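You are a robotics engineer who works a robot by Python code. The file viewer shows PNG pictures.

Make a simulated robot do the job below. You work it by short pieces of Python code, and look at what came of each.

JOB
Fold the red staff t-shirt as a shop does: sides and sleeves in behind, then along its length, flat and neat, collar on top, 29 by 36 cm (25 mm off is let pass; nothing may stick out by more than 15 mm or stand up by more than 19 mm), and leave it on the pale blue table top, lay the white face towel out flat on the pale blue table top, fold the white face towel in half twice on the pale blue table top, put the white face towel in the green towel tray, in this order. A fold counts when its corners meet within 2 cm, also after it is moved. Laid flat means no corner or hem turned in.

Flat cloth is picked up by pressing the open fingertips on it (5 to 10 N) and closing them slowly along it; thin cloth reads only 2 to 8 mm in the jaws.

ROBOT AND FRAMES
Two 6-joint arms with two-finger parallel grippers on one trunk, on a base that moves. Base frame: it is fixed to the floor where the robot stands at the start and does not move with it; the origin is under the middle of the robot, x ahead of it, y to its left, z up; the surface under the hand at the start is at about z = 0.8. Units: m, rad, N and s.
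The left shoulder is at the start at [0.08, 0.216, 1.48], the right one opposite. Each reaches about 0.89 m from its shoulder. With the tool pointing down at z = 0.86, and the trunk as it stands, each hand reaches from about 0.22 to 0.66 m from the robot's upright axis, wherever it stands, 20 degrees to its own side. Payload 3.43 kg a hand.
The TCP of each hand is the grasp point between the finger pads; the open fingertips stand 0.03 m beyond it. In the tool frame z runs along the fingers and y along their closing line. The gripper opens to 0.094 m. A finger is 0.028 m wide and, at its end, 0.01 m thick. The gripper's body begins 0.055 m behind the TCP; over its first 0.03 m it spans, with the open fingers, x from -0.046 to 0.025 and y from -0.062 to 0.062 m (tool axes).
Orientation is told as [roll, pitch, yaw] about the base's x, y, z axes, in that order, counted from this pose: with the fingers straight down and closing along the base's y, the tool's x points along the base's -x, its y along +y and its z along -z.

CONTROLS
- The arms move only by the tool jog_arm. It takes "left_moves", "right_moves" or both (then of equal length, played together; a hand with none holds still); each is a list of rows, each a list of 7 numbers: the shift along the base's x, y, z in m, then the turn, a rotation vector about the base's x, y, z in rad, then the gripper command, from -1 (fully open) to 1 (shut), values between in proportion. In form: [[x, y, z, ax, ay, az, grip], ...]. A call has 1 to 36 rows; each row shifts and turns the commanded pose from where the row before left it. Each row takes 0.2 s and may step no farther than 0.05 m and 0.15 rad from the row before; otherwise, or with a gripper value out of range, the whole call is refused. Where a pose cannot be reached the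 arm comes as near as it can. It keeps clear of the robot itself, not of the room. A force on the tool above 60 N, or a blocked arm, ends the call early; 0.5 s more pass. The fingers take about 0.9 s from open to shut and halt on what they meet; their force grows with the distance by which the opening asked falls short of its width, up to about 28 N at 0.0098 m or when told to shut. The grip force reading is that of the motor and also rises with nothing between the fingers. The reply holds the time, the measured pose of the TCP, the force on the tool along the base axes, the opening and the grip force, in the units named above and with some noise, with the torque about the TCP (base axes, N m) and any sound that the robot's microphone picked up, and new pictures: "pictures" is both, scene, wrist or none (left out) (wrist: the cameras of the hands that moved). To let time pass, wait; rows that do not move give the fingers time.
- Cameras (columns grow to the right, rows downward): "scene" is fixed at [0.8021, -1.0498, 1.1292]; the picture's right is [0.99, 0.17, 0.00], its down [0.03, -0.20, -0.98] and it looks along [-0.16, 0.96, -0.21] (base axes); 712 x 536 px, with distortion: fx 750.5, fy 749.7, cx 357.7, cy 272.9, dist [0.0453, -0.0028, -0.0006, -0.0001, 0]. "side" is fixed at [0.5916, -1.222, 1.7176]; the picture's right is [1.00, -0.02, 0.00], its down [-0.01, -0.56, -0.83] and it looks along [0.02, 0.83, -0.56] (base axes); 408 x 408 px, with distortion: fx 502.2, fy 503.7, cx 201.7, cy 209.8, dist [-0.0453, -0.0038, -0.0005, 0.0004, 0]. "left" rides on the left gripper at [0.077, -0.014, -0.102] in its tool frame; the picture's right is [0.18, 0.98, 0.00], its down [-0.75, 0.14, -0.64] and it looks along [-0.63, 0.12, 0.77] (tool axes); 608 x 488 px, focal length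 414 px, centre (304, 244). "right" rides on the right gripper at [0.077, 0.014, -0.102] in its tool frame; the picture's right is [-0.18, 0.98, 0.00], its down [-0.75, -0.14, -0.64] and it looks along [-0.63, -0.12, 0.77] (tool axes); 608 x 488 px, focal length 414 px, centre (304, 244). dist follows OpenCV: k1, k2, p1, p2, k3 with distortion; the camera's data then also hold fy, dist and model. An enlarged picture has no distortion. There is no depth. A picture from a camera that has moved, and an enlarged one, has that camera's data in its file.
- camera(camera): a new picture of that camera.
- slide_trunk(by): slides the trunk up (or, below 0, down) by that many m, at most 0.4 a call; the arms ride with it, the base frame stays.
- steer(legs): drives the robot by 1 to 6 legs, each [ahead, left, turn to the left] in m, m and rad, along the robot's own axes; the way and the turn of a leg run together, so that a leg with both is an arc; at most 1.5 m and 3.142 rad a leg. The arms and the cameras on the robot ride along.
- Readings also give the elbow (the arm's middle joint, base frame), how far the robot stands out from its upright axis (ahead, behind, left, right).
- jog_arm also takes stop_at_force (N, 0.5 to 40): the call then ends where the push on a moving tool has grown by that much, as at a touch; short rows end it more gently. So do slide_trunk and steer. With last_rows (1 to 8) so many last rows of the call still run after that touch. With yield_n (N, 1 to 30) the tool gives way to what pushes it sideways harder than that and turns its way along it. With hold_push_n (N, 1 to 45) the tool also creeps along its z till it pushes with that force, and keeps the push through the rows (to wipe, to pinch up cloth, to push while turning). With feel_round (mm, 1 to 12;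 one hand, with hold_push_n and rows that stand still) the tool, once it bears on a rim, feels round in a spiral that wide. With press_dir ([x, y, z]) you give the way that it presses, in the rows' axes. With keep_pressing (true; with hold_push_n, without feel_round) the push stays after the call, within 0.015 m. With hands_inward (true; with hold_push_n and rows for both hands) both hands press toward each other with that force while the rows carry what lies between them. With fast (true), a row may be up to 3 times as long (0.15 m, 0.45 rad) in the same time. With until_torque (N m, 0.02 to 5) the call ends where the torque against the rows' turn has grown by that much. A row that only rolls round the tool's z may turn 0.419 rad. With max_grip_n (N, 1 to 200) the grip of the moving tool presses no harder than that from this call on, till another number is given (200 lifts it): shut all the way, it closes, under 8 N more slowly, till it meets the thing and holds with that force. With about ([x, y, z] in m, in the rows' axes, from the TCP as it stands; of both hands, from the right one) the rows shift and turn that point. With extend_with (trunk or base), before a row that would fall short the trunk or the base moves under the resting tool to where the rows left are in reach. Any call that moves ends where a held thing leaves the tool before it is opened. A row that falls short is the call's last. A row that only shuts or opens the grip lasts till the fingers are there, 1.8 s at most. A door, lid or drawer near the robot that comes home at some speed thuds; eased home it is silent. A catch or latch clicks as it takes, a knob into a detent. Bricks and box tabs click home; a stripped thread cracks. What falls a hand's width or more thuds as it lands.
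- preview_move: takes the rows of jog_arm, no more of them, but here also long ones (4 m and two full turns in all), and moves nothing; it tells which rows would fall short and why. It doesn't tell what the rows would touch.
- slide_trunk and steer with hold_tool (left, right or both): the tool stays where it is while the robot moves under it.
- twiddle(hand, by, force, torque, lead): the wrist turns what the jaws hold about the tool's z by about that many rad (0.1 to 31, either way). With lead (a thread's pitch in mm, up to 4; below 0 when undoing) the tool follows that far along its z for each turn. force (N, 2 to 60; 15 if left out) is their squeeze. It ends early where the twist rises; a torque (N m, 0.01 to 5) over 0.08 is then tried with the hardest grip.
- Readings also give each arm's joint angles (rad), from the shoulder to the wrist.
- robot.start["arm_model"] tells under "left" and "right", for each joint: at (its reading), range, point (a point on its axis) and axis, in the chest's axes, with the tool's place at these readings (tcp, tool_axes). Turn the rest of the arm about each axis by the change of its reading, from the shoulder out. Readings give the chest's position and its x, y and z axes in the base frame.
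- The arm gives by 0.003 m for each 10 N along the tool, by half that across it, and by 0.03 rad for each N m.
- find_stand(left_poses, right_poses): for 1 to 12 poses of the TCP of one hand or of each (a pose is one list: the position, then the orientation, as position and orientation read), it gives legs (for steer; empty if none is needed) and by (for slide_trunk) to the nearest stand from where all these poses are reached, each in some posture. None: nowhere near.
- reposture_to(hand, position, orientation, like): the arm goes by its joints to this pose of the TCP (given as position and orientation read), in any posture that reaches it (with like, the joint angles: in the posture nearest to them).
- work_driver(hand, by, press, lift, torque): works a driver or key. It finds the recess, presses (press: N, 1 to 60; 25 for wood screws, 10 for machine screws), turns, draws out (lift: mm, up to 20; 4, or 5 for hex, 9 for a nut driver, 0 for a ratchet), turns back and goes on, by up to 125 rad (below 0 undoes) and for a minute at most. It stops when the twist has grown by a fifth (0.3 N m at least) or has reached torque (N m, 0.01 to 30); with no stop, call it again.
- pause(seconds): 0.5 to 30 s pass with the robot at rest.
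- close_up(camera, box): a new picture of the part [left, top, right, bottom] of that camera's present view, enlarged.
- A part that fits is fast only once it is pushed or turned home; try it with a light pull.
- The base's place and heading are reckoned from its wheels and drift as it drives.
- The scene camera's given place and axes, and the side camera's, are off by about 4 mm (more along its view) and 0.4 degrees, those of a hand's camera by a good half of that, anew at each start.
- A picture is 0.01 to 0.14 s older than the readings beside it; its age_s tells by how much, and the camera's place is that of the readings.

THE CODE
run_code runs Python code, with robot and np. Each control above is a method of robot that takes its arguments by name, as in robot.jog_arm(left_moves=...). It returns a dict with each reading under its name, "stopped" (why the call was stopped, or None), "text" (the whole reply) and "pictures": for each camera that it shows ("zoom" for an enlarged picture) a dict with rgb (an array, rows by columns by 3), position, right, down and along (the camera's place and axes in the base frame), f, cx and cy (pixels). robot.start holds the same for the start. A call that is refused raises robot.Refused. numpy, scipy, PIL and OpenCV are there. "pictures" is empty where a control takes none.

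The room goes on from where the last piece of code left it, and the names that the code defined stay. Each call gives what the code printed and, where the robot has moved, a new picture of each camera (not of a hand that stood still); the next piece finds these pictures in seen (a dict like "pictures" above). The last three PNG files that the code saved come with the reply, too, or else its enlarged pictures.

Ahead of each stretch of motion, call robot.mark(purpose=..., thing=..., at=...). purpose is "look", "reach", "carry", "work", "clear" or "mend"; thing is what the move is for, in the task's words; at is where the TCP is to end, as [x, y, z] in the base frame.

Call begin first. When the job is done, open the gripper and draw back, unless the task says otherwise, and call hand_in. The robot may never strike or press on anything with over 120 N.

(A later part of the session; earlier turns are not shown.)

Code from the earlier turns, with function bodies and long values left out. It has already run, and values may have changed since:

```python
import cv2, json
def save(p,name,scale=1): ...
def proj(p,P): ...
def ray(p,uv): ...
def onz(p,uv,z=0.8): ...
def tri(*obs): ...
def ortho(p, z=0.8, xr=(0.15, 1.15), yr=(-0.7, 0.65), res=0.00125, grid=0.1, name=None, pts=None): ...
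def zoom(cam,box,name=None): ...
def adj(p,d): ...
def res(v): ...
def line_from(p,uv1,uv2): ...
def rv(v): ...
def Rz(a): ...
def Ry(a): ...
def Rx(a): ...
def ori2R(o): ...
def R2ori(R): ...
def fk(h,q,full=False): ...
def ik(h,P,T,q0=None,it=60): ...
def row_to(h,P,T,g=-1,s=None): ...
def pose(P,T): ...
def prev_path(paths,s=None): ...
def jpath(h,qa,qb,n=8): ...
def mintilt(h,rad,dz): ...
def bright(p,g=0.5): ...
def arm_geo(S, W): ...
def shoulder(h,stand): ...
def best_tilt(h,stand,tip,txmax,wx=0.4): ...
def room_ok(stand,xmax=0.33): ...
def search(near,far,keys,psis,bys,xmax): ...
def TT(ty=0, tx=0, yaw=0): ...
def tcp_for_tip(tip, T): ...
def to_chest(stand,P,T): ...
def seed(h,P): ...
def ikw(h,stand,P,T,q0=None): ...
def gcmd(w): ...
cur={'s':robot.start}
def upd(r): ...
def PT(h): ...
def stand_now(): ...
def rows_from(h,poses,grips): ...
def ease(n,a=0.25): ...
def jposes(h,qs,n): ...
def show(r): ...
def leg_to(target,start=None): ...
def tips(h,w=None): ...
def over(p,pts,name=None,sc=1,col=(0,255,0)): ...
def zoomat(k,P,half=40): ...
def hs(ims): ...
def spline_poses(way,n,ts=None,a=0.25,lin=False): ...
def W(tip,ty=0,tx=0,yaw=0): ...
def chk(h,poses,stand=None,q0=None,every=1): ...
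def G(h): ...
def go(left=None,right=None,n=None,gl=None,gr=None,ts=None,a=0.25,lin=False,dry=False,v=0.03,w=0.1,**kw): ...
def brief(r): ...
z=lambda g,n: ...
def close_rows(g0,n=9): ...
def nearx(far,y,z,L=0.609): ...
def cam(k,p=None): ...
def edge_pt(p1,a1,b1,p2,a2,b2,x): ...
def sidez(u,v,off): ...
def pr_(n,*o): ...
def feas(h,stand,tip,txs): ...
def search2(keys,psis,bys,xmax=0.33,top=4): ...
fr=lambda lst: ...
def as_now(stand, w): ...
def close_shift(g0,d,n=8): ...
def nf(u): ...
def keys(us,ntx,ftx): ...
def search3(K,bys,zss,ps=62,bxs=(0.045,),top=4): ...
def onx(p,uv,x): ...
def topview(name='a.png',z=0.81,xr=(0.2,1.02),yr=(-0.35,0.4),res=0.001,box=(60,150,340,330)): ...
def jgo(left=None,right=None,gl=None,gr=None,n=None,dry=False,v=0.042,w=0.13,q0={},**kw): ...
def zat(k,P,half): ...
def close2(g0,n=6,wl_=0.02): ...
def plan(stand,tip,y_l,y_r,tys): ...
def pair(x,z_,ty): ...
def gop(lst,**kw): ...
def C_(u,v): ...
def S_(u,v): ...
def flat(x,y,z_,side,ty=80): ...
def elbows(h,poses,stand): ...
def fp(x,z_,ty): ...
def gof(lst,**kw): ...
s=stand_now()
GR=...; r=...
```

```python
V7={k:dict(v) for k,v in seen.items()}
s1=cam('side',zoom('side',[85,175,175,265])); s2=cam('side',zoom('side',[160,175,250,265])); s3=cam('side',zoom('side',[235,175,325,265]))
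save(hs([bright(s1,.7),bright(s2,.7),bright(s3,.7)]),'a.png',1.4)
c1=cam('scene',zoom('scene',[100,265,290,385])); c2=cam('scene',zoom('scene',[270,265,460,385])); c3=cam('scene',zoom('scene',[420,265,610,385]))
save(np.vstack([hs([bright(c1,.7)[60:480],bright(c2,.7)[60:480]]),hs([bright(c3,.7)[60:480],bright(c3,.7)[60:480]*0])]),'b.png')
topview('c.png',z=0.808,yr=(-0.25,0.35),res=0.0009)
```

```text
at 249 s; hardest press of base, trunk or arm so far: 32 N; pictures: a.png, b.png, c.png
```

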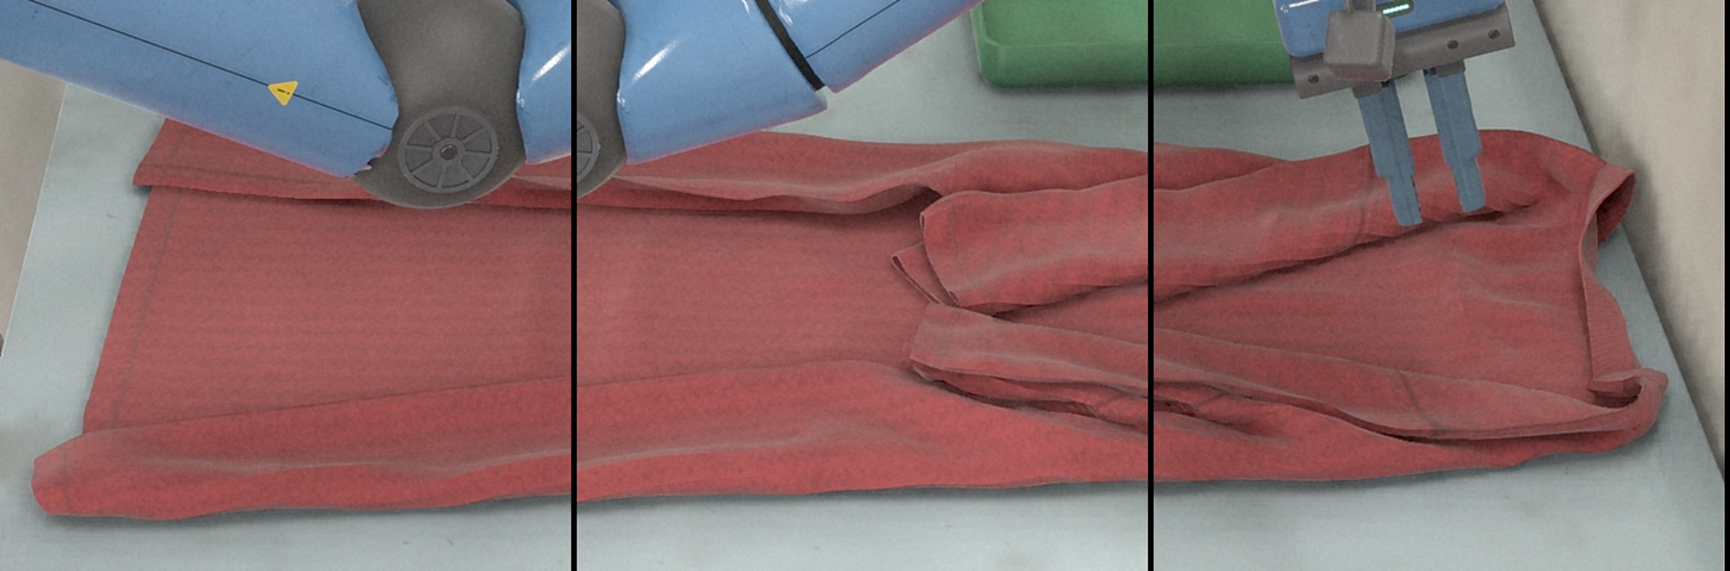

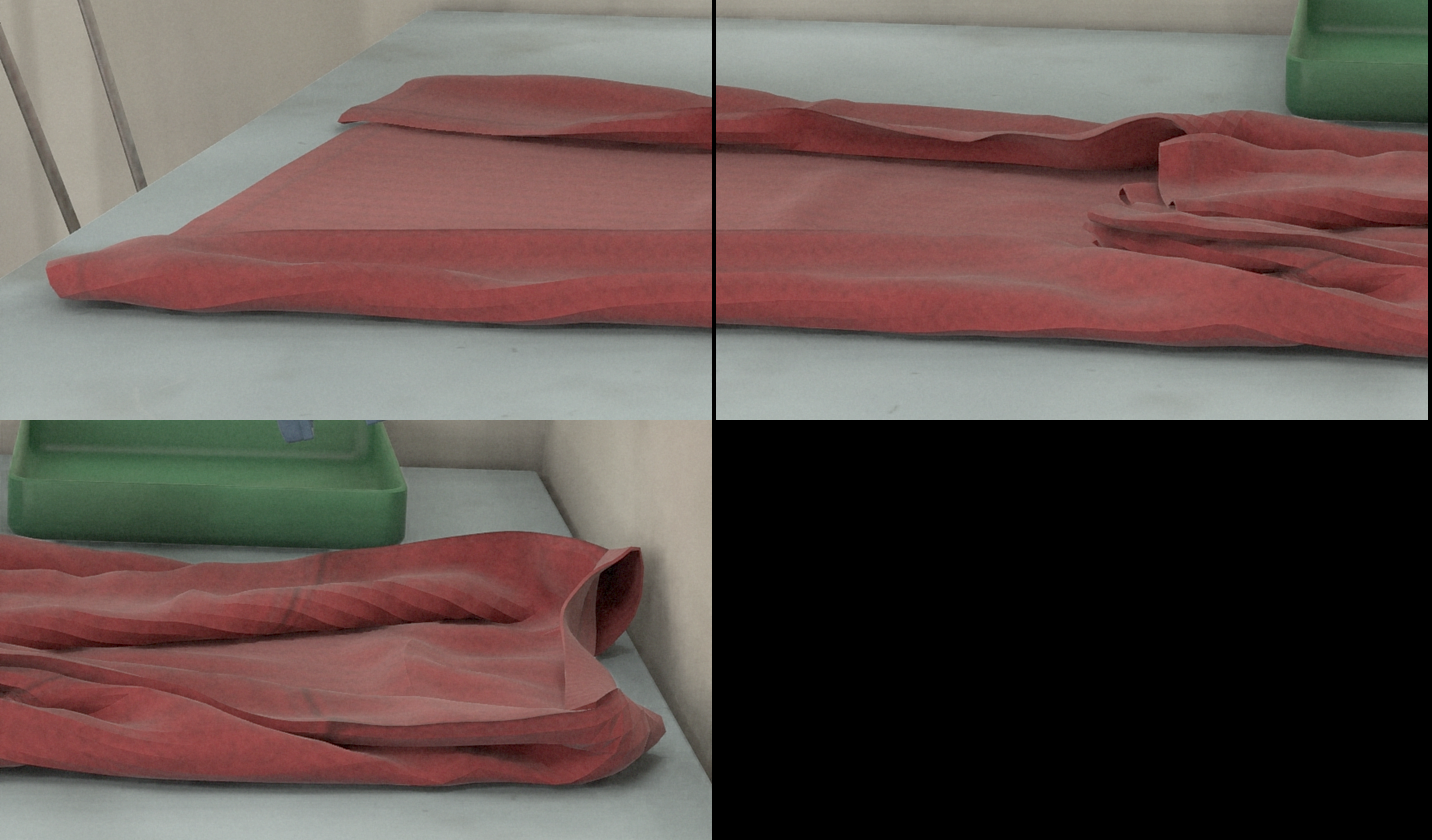

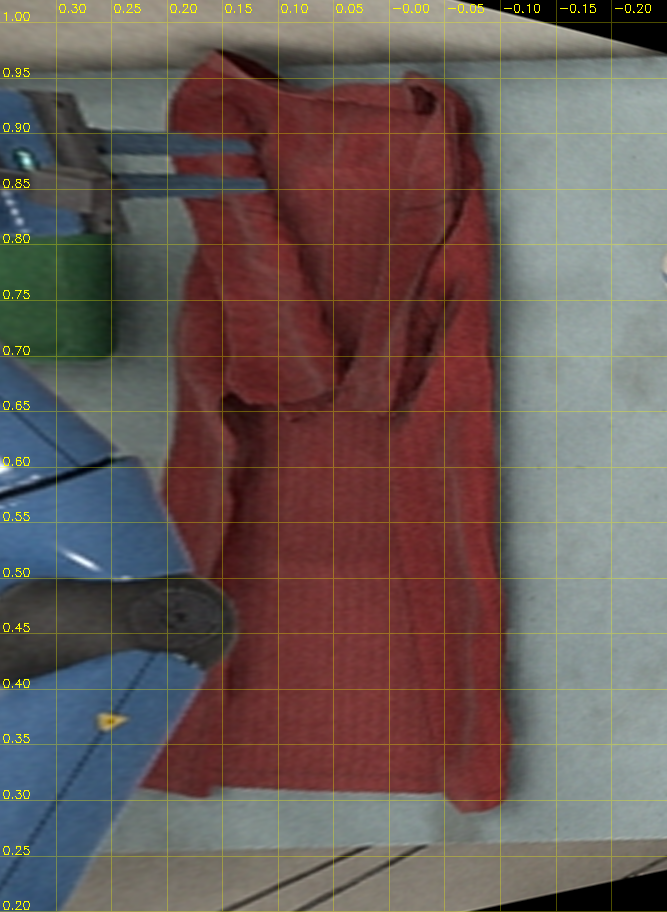

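```python
robot.mark(purpose='mend',thing='red staff t-shirt',at=[0.33,-0.06,0.84])
r=upd(robot.slide_trunk(by=0.13))
r=upd(robot.steer(legs=[[-0.19,0,0]])); brief(r)
```

```text
t 253.0 stopped None chest [-0.0819, 0.0503, 1.3505]
  left tip [0.6478 0.1405 1.051 ] ori [0.279, -0.002, -1.569] F [1.7, -1.3, -0.8] w 0.0175 gf 0.1
  right tip [ 0.6477 -0.0224  1.0505] ori [-0.286, 0.004, 1.574] F [-0.1, 0.7, -2.1] w 0.0175 gf 0.0
at 253 s; hardest press of base, trunk or arm so far: 32 N; pictures: scene, right, left, side
```

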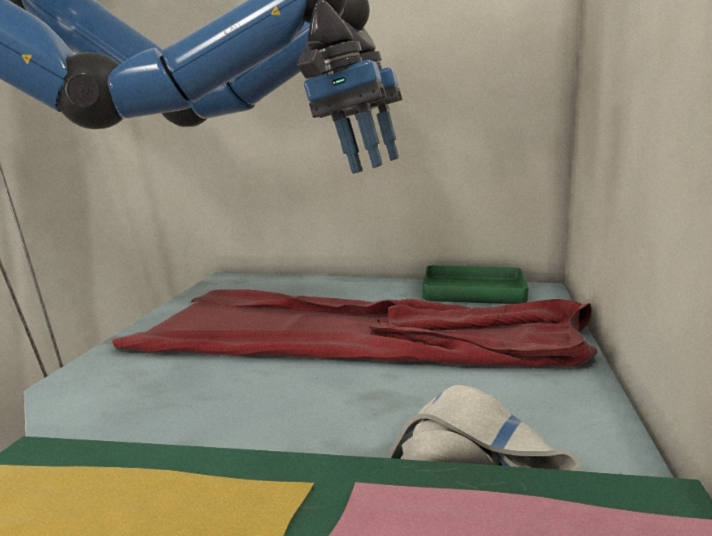

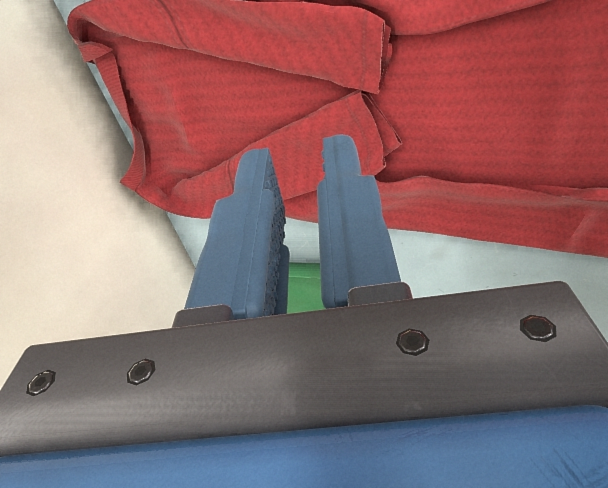

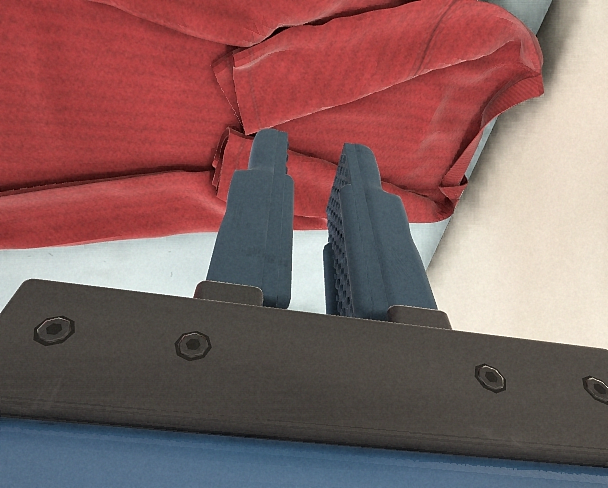

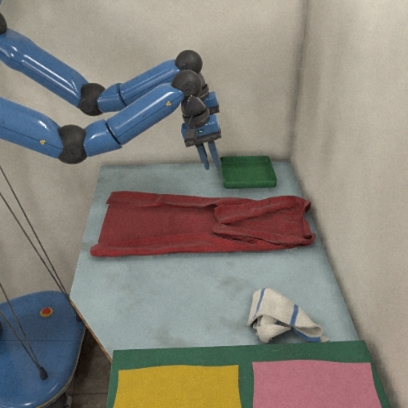

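```python
pl=robot.camera(camera='left')['pictures']['left']; pr=robot.camera(camera='right')['pictures']['right']
save(hs([pl['rgb'],pr['rgb']]),'w.png')
topview('a.png')
ps=robot.camera(camera='scene')['pictures']['scene']; pd=robot.camera(camera='side')['pictures']['side']
save(hs([ps['rgb'],pd['rgb']]),'s.png')
```

```text
at 253 s; hardest press of base, trunk or arm so far: 32 N; pictures: w.png, a.png, s.png
```

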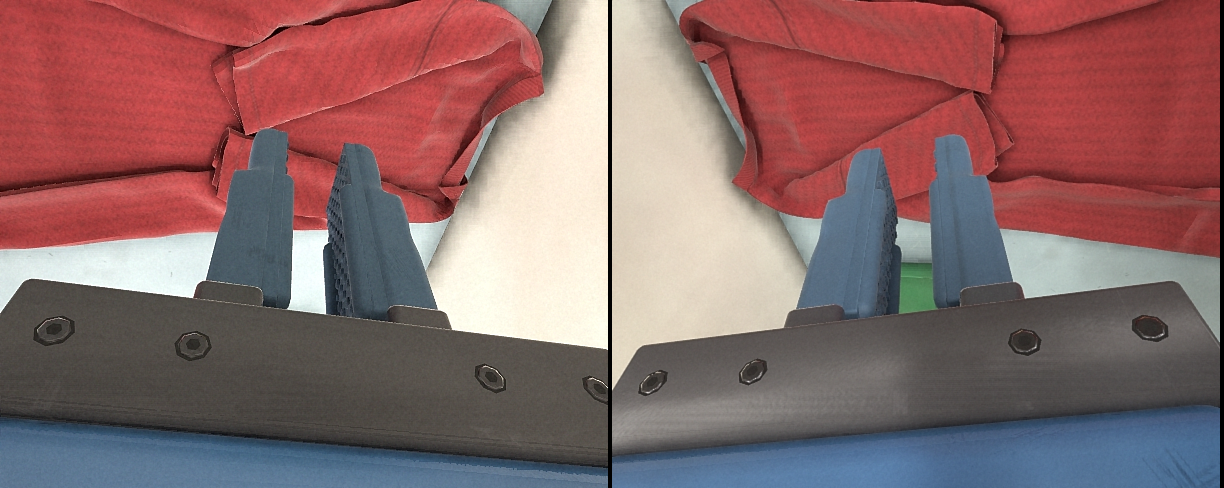

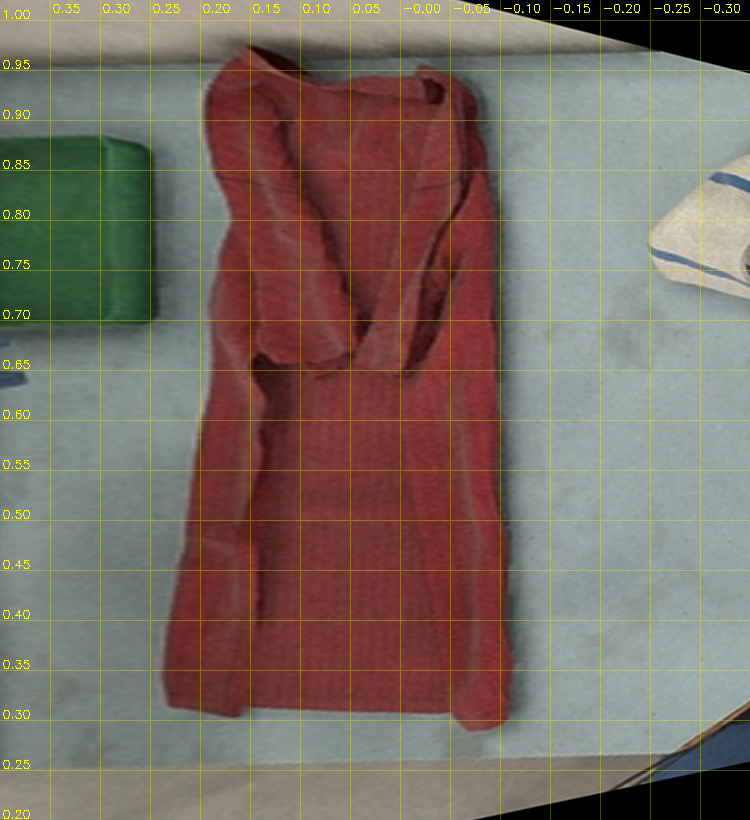

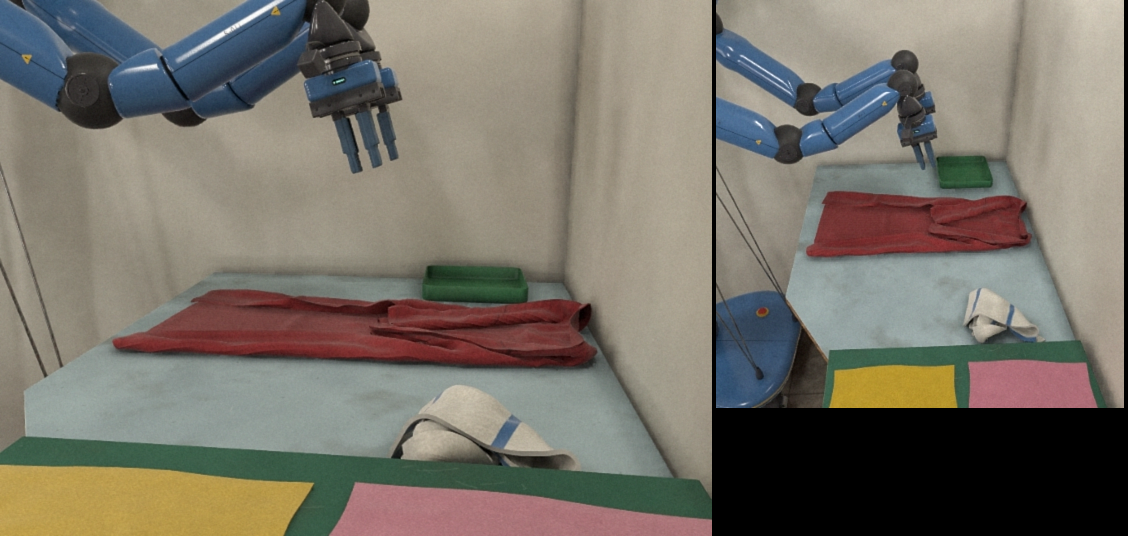

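```python
z1=cam('scene',zoom('scene',[360,250,610,400],'z1.png'))
z2=cam('scene',zoom('scene',[100,250,380,400],'z2.png'))
a=zoom('left',[180,0,560,260]); b=zoom('right',[50,0,430,260])
save(hs([a['rgb'],b['rgb']]),'z3.png')
V8=dict(left=pl,right=pr,zl=a,zr=b,z1=z1,z2=z2)
print(a['rgb'].shape,z1['rgb'].shape)
print(tri((pr,(378,94)),(pl,(227,127))), tri((pr,(360,92)),(pl,(245,135))))
```

```text
(488, 608, 3) (539, 712, 3)
(array([0.66072772, 0.04200167, 0.81343908]), [0.737277809182449, 0.6622529733430266]) (array([0.67630219, 0.03730026, 0.81827383]), [0.305320778469427, 0.3224866292189376])
at 253 s; hardest press of base, trunk or arm so far: 32 N; pictures: z1.png, z2.png, z3.png
```

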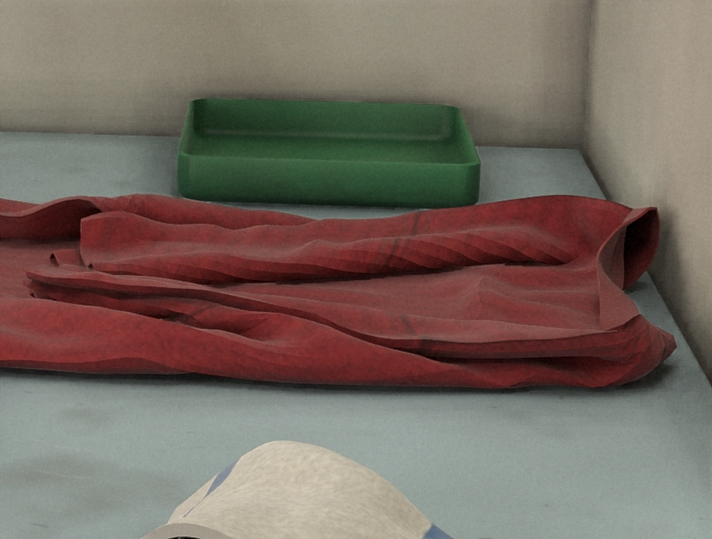

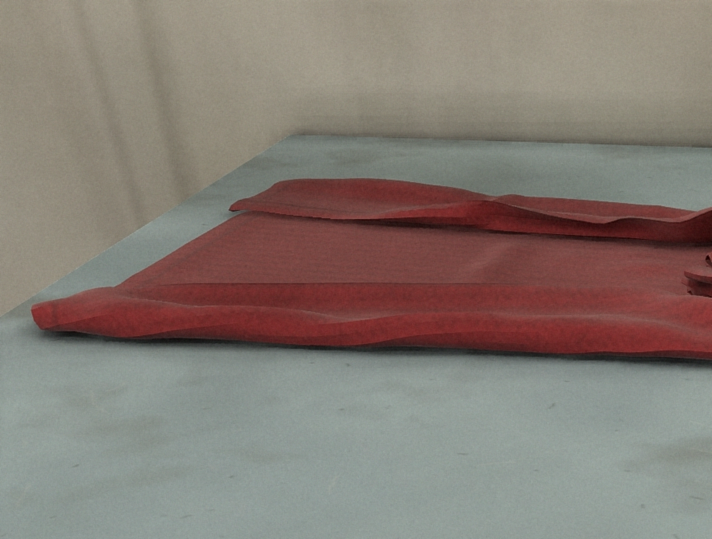

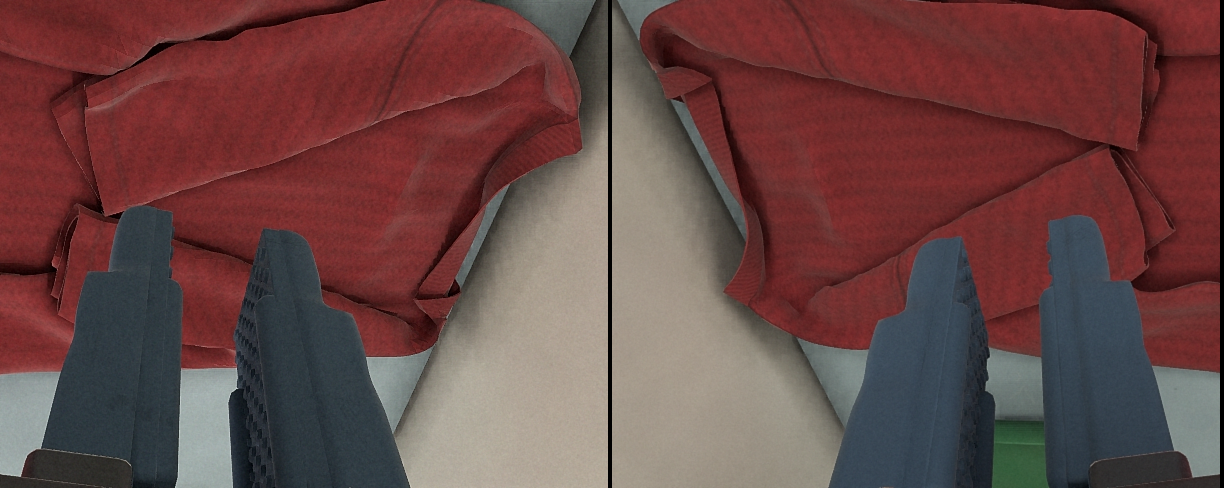

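```python
def gray(p):
    im=np.asarray(p['rgb']).astype(np.float32); return im[...,0]*0.6+im[...,1]*0.2+im[...,2]*0.2
def redmask(p):
    im=np.asarray(p['rgb']).astype(np.float32); return (im[...,0]>1.35*im[...,1]).astype(np.float32)
def sweep(pa,pb,xr,yr,zs=np.arange(0.795,0.865,0.001),res=0.0007,win=9,mask=redmask):
    xs=np.arange(xr[1],xr[0],-res); ys=np.arange(yr[1],yr[0],-res); X,Y=np.meshgrid(xs,ys,indexing='ij')
    G=[]
    for p in (pa,pb):
        g=np.log(gray(p)+5); G.append(g)
    M=[mask(pa),mask(pb)]; S=[]
    for z_ in zs:
        P=np.stack([X,Y,np.full_like(X,z_)],-1); I=[]; m=1
        for p,g,mm in zip((pa,pb),G,M):
            uv=proj(p,P).astype(np.float32); i=cv2.remap(g,uv[...,0],uv[...,1],cv2.INTER_LINEAR); m=m*cv2.remap(mm,uv[...,0],uv[...,1],cv2.INTER_LINEAR)
            i=cv2.GaussianBlur(i,(0,0),1.0)-cv2.GaussianBlur(i,(0,0),5); i=np.clip(i,-0.04,0.04); I.append(i)
        f=lambda a: cv2.GaussianBlur(a,(0,0),win)
        S.append(f(I[0]*I[1]*m)/np.sqrt(f(I[0]**2*m)*f(I[1]**2*m)+1e-10)*(m>0.5))
    S=np.array(S); k=S.argmax(0); return zs[k],S.max(0),xs,ys
def showh(H,C,xs,ys,name,thr=0.3,z0=0.798,z1=0.848):
    v=np.clip((H-z0)/(z1-z0),0,1); im=cv2.applyColorMap((v*255).astype(np.uint8),cv2.COLORMAP_JET)[...,::-1].copy(); im[C<thr]=0
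    res=xs[0]-xs[1]
    for x in np.arange(np.ceil(xs[-1]/0.025)*0.025,xs[0],0.025):
        for y in np.arange(np.ceil(ys[-1]/0.025)*0.025,ys[0],0.025):
            i=int((xs[0]-x)/res); j=int((ys[0]-y)/res)
            if i<H.shape[0] and j<H.shape[1] and C[i,j]>thr: cv2.putText(im,'%d'%round((H[i,j]-0.798)*1000),(j-8,i+4),0,0.38,(255,255,255),1)
    for x in np.arange(np.ceil(xs[-1]/0.05)*0.05,xs[0],0.05): cv2.putText(im,'%.2f'%x,(0,int((xs[0]-x)/res)),0,0.4,(255,255,0),1)
    for y in np.arange(np.ceil(ys[-1]/0.05)*0.05,ys[0],0.05): cv2.putText(im,'%.2f'%y,(int((ys[0]-y)/res)-10,10),0,0.4,(255,255,0),1)
    if name: save(im,name)
    return im
H,C,xs,ys=sweep(pl,pr,(0.45,0.98),(-0.14,0.26))
i1=showh(H,C,xs,ys,None)
i2=ortho(pl,z=0.815,xr=(0.45,0.98),yr=(-0.14,0.26),res=0.0007,grid=0.05); i3=ortho(pr,z=0.815,xr=(0.45,0.98),yr=(-0.14,0.26),res=0.0007,grid=0.05)
save(hs([i1,i2,i3]),'h.png')
```

```text
at 253 s; hardest press of base, trunk or arm so far: 32 N; pictures: h.png
```

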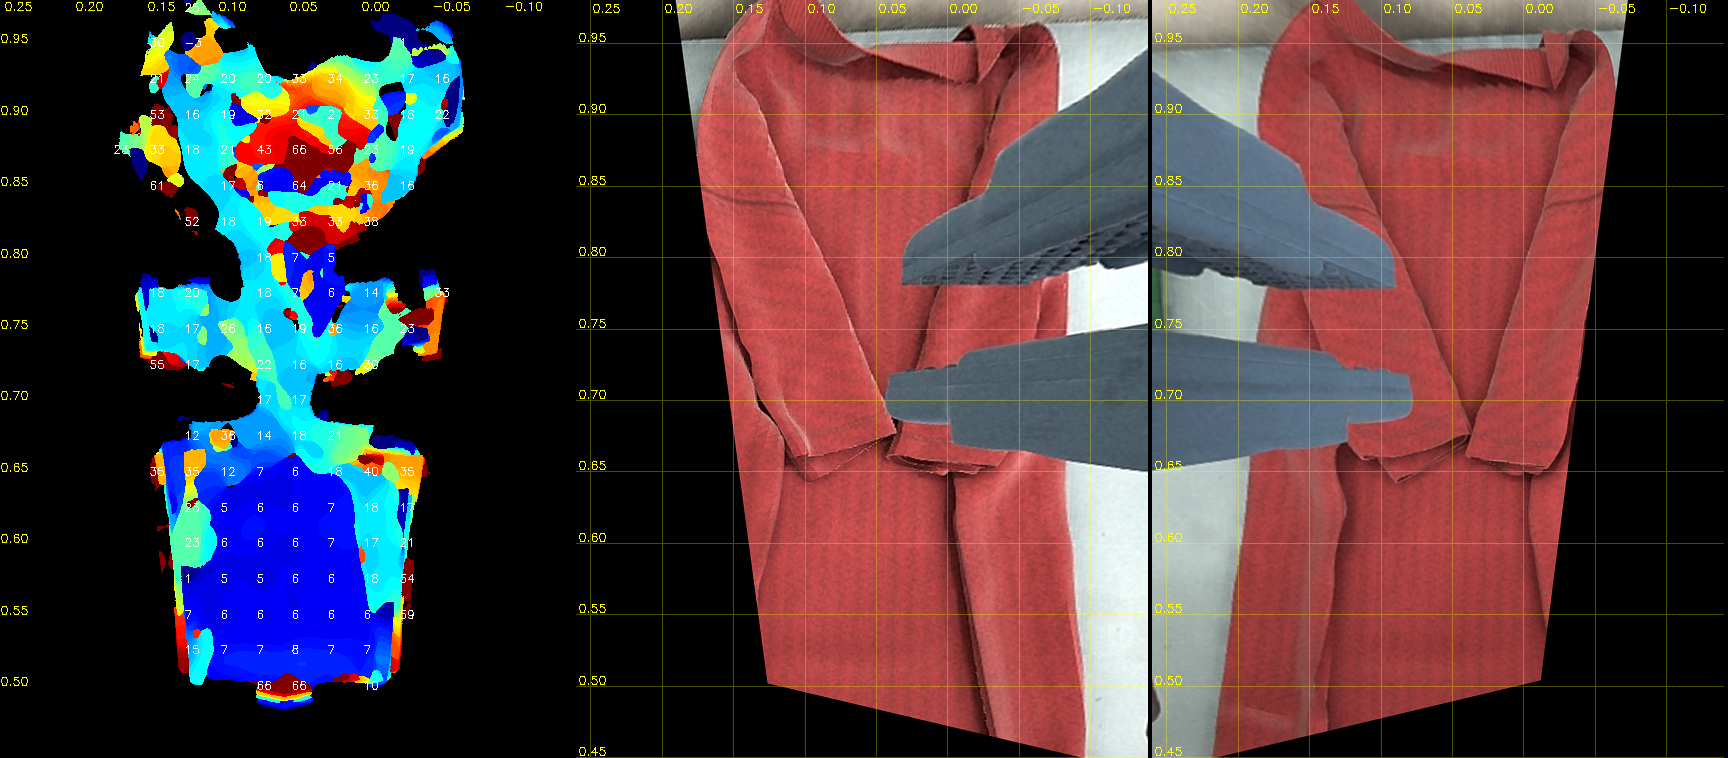

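```python
print(stand_now(), cur['s']['left_elbow'] if 'left_elbow' in cur['s'] else [k for k in cur['s'] if 'elbow' in k])
print({k:cur['s'][k] for k in cur['s'] if 'elbow' in k or 'stands' in k or 'joint' in k})
for st in [stand_now(),(-0.15,0.02,0,1.35),(-0.2,0.03,0,1.35),(-0.15,0.0,0,1.40)]:
    print(st)
    pL=[W((0.5,0.16,0.95),10,0,-45),W((0.33,0.17,0.87),5,0,0),W((0.33,0.17,0.805),5,0,0),W((0.27,0.125,0.82),5,-15,0)]
    pR=[W((0.5,-0.04,0.95),10,0,45),W((0.32,-0.06,0.87),5,0,0),W((0.32,-0.06,0.805),5,0,0),W((0.27,0.0,0.82),5,15,0)]
    chk('left',pL,st); print(elbows('left',pL,st)); chk('right',pR,st); print(elbows('right',pR,st))
```

```text
(-0.0819, 0.0503, np.float64(0.001599998634668764), 1.3505) [0.297, 0.202, 1.151]
{'left_joint angles': [-0.213, 0.888, 0.0, 1.203, -0.058, -1.819, -1.381], 'left_elbow': [0.297, 0.202, 1.151], 'right_joint angles': [-0.239, 0.892, 0.0, 1.192, -0.072, -1.806, -1.361], 'right_elbow': [0.296, -0.092, 1.152], 'stands out': [0.75, 0.4, 0.34, 0.36]}
(-0.0819, 0.0503, np.float64(0.001599998634668764), 1.3505)
left err 0.0001 J1 -0.31..-0.23 elbow 1.71..2.11 roll -0.04..0.22 wrist -1.98..-1.70 J7 -0.58..0.37
[[ 0.181  0.224  1.039  0.   ]
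 [ 0.025  0.257  0.988  0.   ]
 [ 0.008  0.263  0.987  0.   ]
 [-0.05   0.281  0.99   0.   ]]
right err 0.0001 J1 -0.39..-0.26 elbow 1.70..2.11 roll -0.05..0.21 wrist -1.98..-1.68 J7 -0.54..0.45
[[ 0.183 -0.115  1.041  0.   ]
 [ 0.019 -0.158  0.987  0.   ]
 [ 0.002 -0.164  0.986  0.   ]
 [-0.041 -0.181  0.989  0.   ]]
(-0.15, 0.02, 0, 1.35)
left err 0.0001 J1 -0.17..-0.14 elbow 1.44..1.95 roll -0.03..0.25 wrist -1.95..-1.74 J7 -0.65..0.23
[[ 0.162  0.202  1.072  0.   ]
 [ 0.014  0.221  0.996  0.   ]
 [-0.002  0.224  0.993  0.   ]
 [-0.06   0.234  0.986  0.   ]]
right err 0.0001 J1 -0.40..-0.29 elbow 1.36..1.89 roll -0.05..0.21 wrist -1.95..-1.69 J7 -0.52..0.45
[[ 0.168 -0.126  1.083  0.   ]
 [ 0.017 -0.164  0.998  0.   ]
 [ 0.002 -0.169  0.994  0.   ]
 [-0.04  -0.183  0.987  0.   ]]
(-0.2, 0.03, 0, 1.35)
left err 0.0001 J1 -0.17..-0.15 elbow 1.16..1.80 roll -0.03..0.25 wrist -1.90..-1.71 J7 -0.65..0.23
[[ 0.151  0.205  1.111  0.   ]
 [ 0.009  0.223  1.01   0.   ]
 [-0.003  0.225  1.006  0.   ]
 [-0.061  0.236  0.991  0.   ]]
right err 0.0001 J1 -0.33..-0.25 elbow 1.09..1.75 roll -0.04..0.22 wrist -1.90..-1.68 J7 -0.55..0.38
[[ 0.155 -0.116  1.122  0.   ]
 [ 0.007 -0.148  1.011  0.   ]
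 [-0.005 -0.151  1.006  0.   ]
 [-0.049 -0.162  0.994  0.   ]]
(-0.15, 0.0, 0, 1.4)
left err 0.0001 J1 -0.12..-0.09 elbow 1.37..1.82 roll -0.02..0.25 wrist -1.80..-1.60 J7 -0.69..0.13
[[ 0.149  0.193  1.111  0.   ]
 [-0.002  0.207  1.043  0.   ]
 [-0.008  0.208  1.041  0.   ]
 [-0.069  0.215  1.036  0.   ]]
right err 0.0001 J1 -0.45..-0.32 elbow 1.23..1.73 roll -0.06..0.20 wrist -1.79..-1.52 J7 -0.48..0.47
[[ 0.16  -0.139  1.129  0.   ]
 [ 0.01  -0.182  1.046  0.   ]
 [ 0.005 -0.184  1.045  0.   ]
 [-0.038 -0.2    1.038  0.   ]]
at 253 s; hardest press of base, trunk or arm so far: 32 N; pictures: none, as the robot has not moved
```

```python
robot.mark(purpose='mend',thing='side flaps of the red staff t-shirt at the hem',at=[0.33,0.17,0.835])
r=go(left=[W((0.52,0.175,0.99),14,0,-55),W((0.335,0.172,0.865),8,0,0)],right=[W((0.52,-0.06,0.99),14,0,55),W((0.32,-0.062,0.865),8,0,0)],gl=gcmd(0.04),gr=gcmd(0.04),v=0.04,w=0.13)
brief(r)
```

```text
n 20 left hand would fall short: row 13 (row 13: joint 5 at its end (1 is at the shoulder); short by 0.025 m and 0.105 rad; another posture of the arm reaches the last pose; with extend_with the robot looks for a place from which the rows are in reach)
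right hand would fall short: row 12 (row 12: joint 5 at its end (1 is at the shoulder); short by 0.012 m and 0.052 rad; another posture of the arm reaches the last pose; with extend_with the robot looks for a place from which the rows are in reach)
not moved
at 253 s; hardest press of base, trunk or arm so far: 32 N; pictures: scene, side
```

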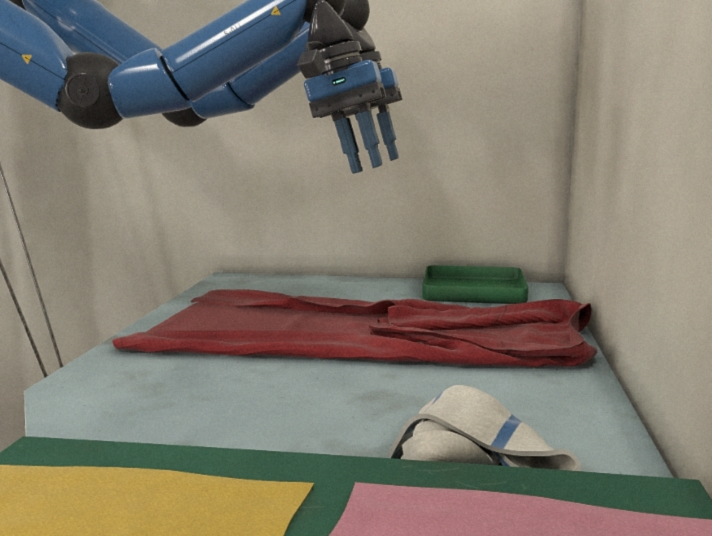

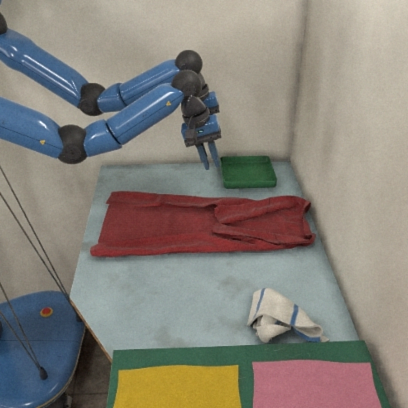

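```python
r=go(left=[W((0.52,0.175,0.96),20,0,-55),W((0.335,0.172,0.862),16,0,0)],right=[W((0.52,-0.06,0.96),20,0,55),W((0.32,-0.062,0.862),16,0,0)],gl=gcmd(0.04),gr=gcmd(0.04),v=0.04,w=0.13)
brief(r)
```

```text
t 257.4 stopped None chest [-0.0801, 0.0503, 1.3504]
  left tip [0.3362 0.1724 0.8613] ori [-0.003, -0.279, -0.002] F [2.0, -1.4, 1.3] w 0.0397 gf 0.1
  right tip [ 0.3212 -0.0623  0.8612] ori [0.0, -0.279, 0.002] F [2.0, -0.1, -1.6] w 0.0405 gf 0.1
at 257 s; hardest press of base, trunk or arm so far: 32 N; pictures: scene, right, left, side
```

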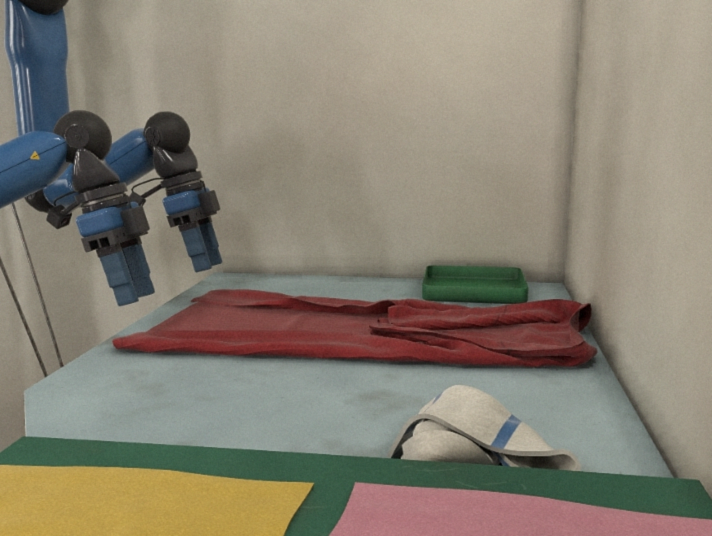

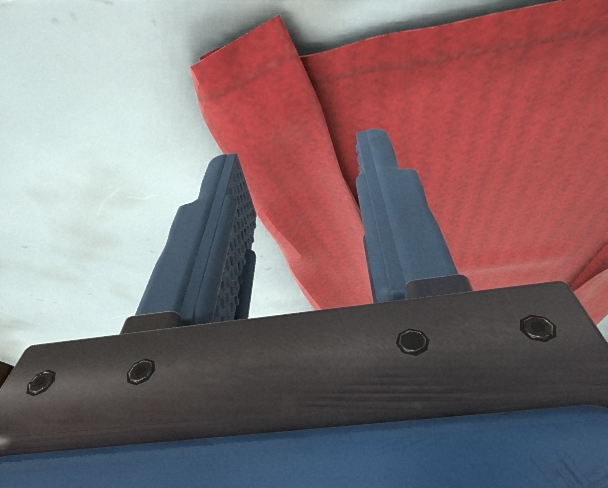

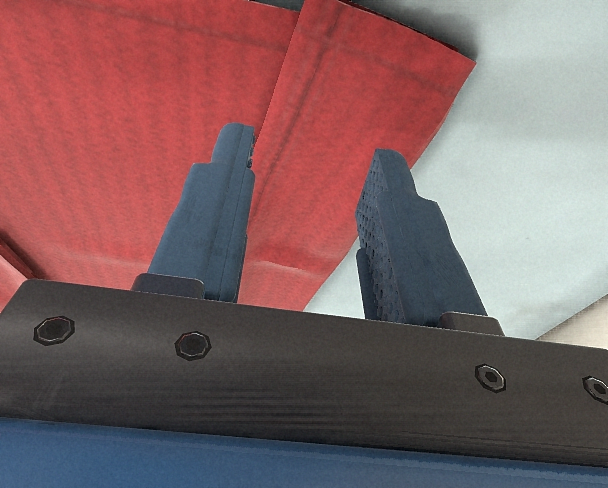

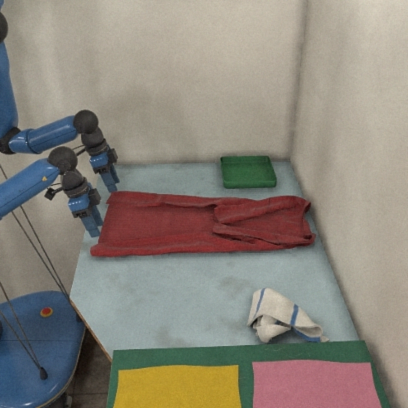

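```python
pl=seen['left']; pr=seen['right']
for z_ in (0.805,0.812,0.82):
    print(z_,'R corner',onz(pr,(279,15),z_).round(3),'R fold',onz(pr,(191,66),z_).round(3),'R edge',[onz(pr,u,z_).round(3) for u in [(300,56),(325,120),(355,200)]])
    print(z_,'L edge',[onz(pl,u,z_).round(3) for u in [(305,0),(280,70),(255,140)]],'L fold',onz(pl,(476,63),z_).round(3))
a=zoomat('scene',[0.32,-0.07,0.81],22); b=zoomat('scene',[0.33,0.19,0.81],22)
c=zoomat('side',[0.32,-0.07,0.81],22); d=zoomat('side',[0.33,0.19,0.81],22)
oa=over(a,[onz(pr,(279,15),z_) for z_ in (0.80,0.81,0.82,0.83)]+[onz(pr,(191,66),z_) for z_ in (0.80,0.81,0.82,0.83)])
ob=over(b,[onz(pl,(305,0),z_) for z_ in (0.80,0.81,0.82,0.83)]+[onz(pl,(476,63),z_) for z_ in (0.80,0.81,0.82,0.83)])
save(hs([bright(oa,0.7),bright(ob,0.7)]),'z1.png')
save(hs([ortho(pl,z=0.812,xr=(0.25,0.5),yr=(0.08,0.28),res=0.0004,grid=0.02),ortho(pr,z=0.812,xr=(0.25,0.5),yr=(-0.16,0.04),res=0.0004,grid=0.02)]),'z2.png')
```

```text
0.805 R corner [ 0.293 -0.064  0.805] R fold [ 0.306 -0.106  0.805] R edge [array([ 0.312, -0.059,  0.805]), array([ 0.347, -0.053,  0.805]), array([ 0.413, -0.043,  0.805])]
0.805 L edge [array([0.305, 0.163, 0.805]), array([0.336, 0.157, 0.805]), array([0.379, 0.149, 0.805])] L fold [0.315 0.239 0.805]
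0.812 R corner [ 0.29  -0.063  0.812] R fold [ 0.302 -0.103  0.812] R edge [array([ 0.307, -0.059,  0.812]), array([ 0.342, -0.053,  0.812]), array([ 0.404, -0.043,  0.812])]
0.812 L edge [array([0.302, 0.163, 0.812]), array([0.332, 0.157, 0.812]), array([0.373, 0.15 , 0.812])] L fold [0.312 0.235 0.812]
0.82 R corner [ 0.286 -0.063  0.82 ] R fold [ 0.298 -0.101  0.82 ] R edge [array([ 0.302, -0.058,  0.82 ]), array([ 0.335, -0.053,  0.82 ]), array([ 0.394, -0.043,  0.82 ])]
0.82 L edge [array([0.298, 0.163, 0.82 ]), array([0.326, 0.157, 0.82 ]), array([0.365, 0.15 , 0.82 ])] L fold [0.307 0.231 0.82 ]
Traceback (most recent call last):
  File "code100", line 9, in <module>
    save(hs([bright(oa,0.7),bright(ob,0.7)]),'z1.png')
             ~~~~~~^^^^^^^^
  File "code10", line 3, in bright
    def bright(p,g=0.5): return (255*(np.asarray(p['rgb'])/255.)**g).astype(np.uint8)
                                                 ~^^^^^^^
IndexError: only integers, slices (`:`), ellipsis (`...`), numpy.newaxis (`None`) and integer or boolean arrays are valid indices
at 257 s; hardest press of base, trunk or arm so far: 32 N; pictures: 529_zoom.png, 530_zoom.png, 531_zoom.png
```

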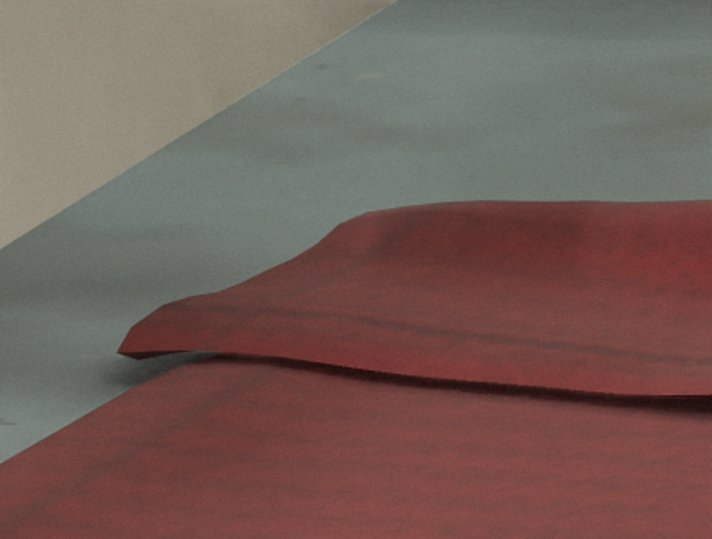

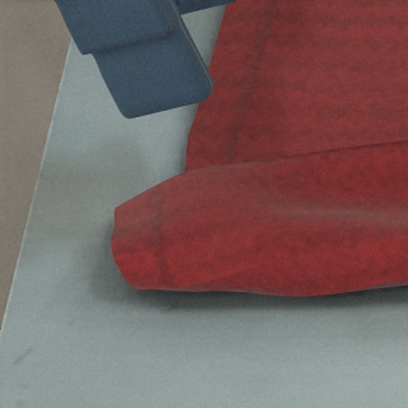

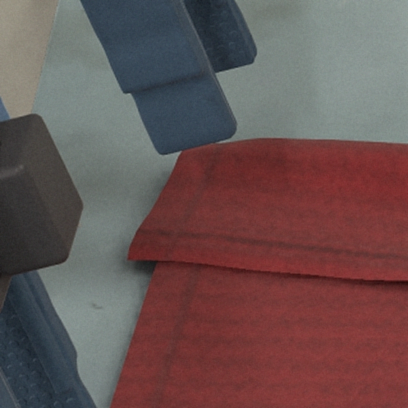

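```python
print('L corner',tri((b,(118,352)),(d,(128,260))))
print('R corner',tri((c,(114,210)),(pr,(279,15))))
# left flap edge heights: intersect scene rays of the edge with the sheet of left-camera rays
for u in [(200,351),(300,362),(400,376),(550,390)]:
    best=None
    for z_ in np.arange(0.8,0.83,0.0005):
        P=onz(b,u,z_); q=proj(pl,P); e=abs(q[0]-(305-q[1]*25/70))
        if best is None or e<best[0]: best=(e,P.round(4))
    print(best)
oa=over(a,[onz(pr,(279,15),z_) for z_ in (0.80,0.81,0.82,0.83)]+[onz(pr,(191,66),z_) for z_ in (0.80,0.81,0.82,0.83)])
save(oa,'z1.png')
save(hs([ortho(pl,z=0.812,xr=(0.25,0.5),yr=(0.08,0.28),res=0.0004,grid=0.02),ortho(pr,z=0.812,xr=(0.25,0.5),yr=(-0.16,0.04),res=0.0004,grid=0.02)]),'z2.png')
```

```text
L corner (array([0.30227963, 0.16508286, 0.80441643]), [0.5836775968911402, 0.16930175549557316])
R corner (array([ 0.28993648, -0.06471325,  0.80705673]), [6.763490231348715, 5.975764897937235])
(np.float64(1.9954094021671835), array([0.3167, 0.1599, 0.8065]))
(np.float64(0.4730407983018381), array([0.3322, 0.1581, 0.806 ]))
(np.float64(0.8097715167211845), array([0.3481, 0.1547, 0.8055]))
(np.float64(0.328797773568283), array([0.3715, 0.1506, 0.8055]))
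at 257 s; hardest press of base, trunk or arm so far: 32 N; pictures: z1.png, z2.png
```

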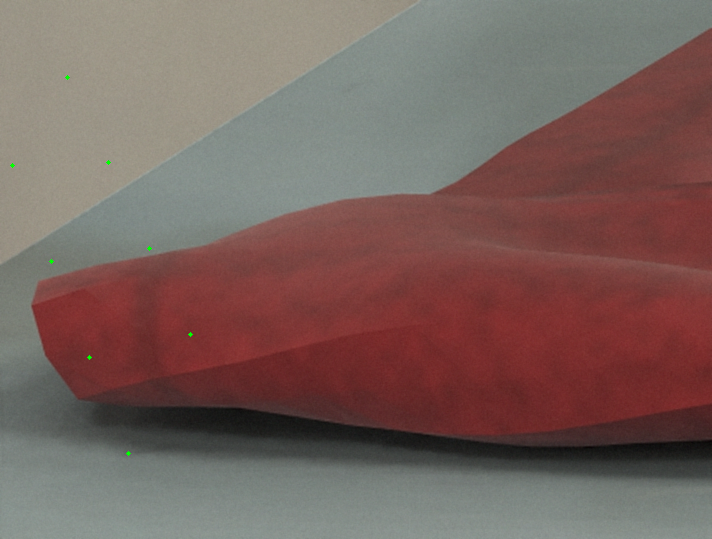

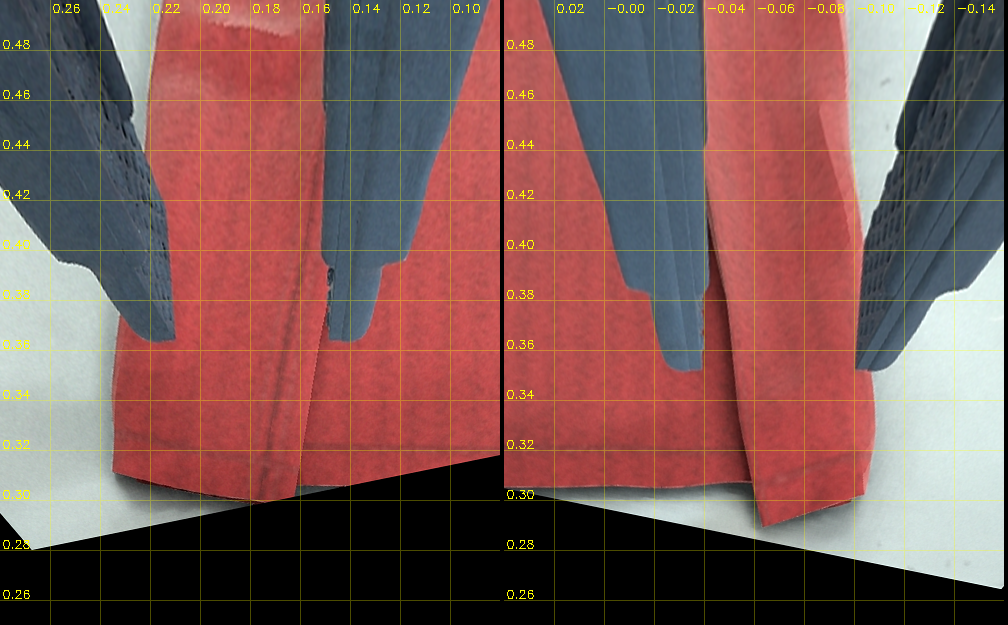

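```python
r=go(left=[W((0.320,0.168,0.825),8,4,0),W((0.318,0.168,0.8045),3,4,0)],right=[W((0.316,-0.064,0.825),8,-4,0),W((0.314,-0.064,0.8045),3,-4,0)],n=7)
brief(r)
```

```text
t 259.9 stopped None chest [-0.0798, 0.0503, 1.3504]
  left tip [0.3171 0.1674 0.8046] ori [0.072, -0.052, -0.002] F [0.1, 0.9, 4.2] w 0.0397 gf 0.1
  right tip [ 0.314  -0.064   0.8047] ori [-0.071, -0.051, 0.002] F [0.0, 0.1, -1.2] w 0.0405 gf 0.0
at 260 s; hardest press of base, trunk or arm so far: 32 N; pictures: scene, right, left, side
```

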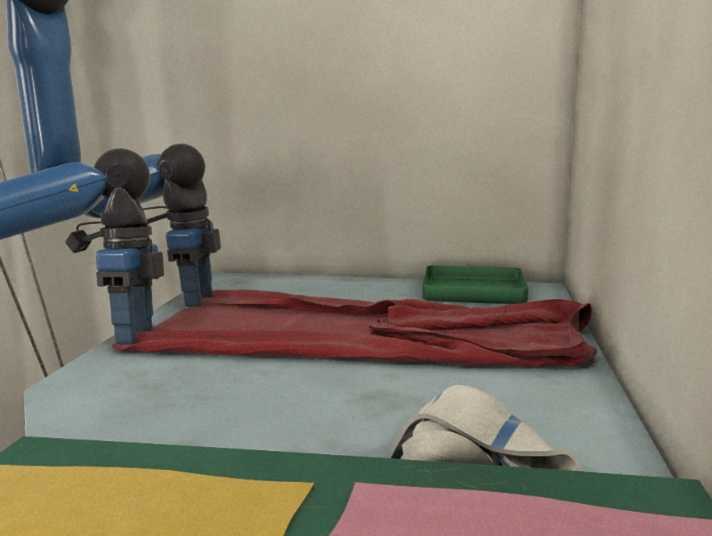

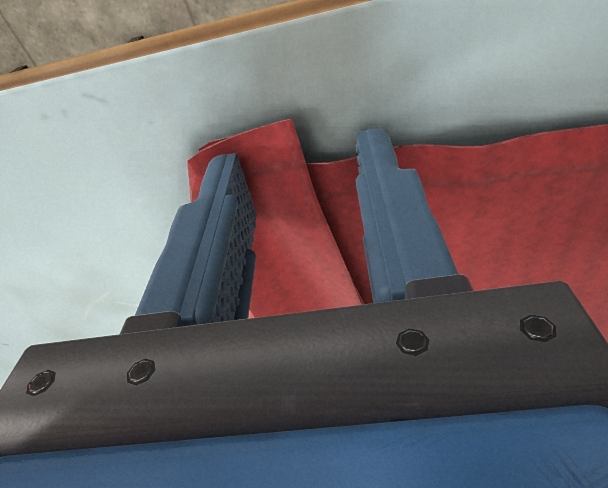

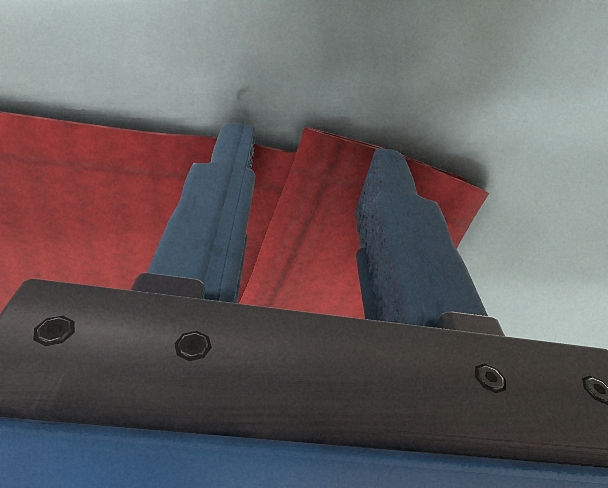

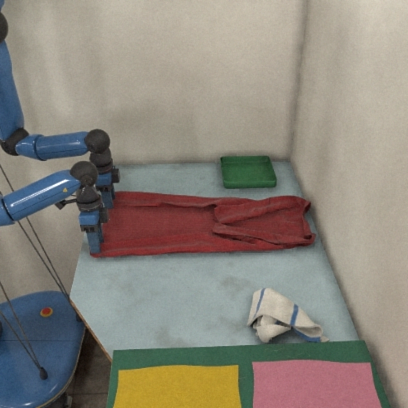

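```python
L=close_shift(GR['left'],(0,0.0175)); R=close_shift(GR['right'],(0,-0.0175))
R[0][2]=-0.001; L[0][2]=-0.0003
r=upd(robot.jog_arm(left_moves=L,right_moves=R)); GR['left']=GR['right']=1.0
brief(r)
```

```text
t 267.3 stopped None chest [-0.0801, 0.0506, 1.3504]
  left tip [0.3169 0.1853 0.8048] ori [0.07, -0.054, -0.002] F [1.0, -3.3, 1.2] w 0.0062 gf 3.3
  right tip [ 0.3133 -0.0806  0.8044] ori [-0.07, -0.058, 0.005] F [1.5, 3.4, 2.3] w 0.0059 gf 4.4
at 267 s; hardest press of base, trunk or arm so far: 32 N; pictures: scene, right, left, side
```

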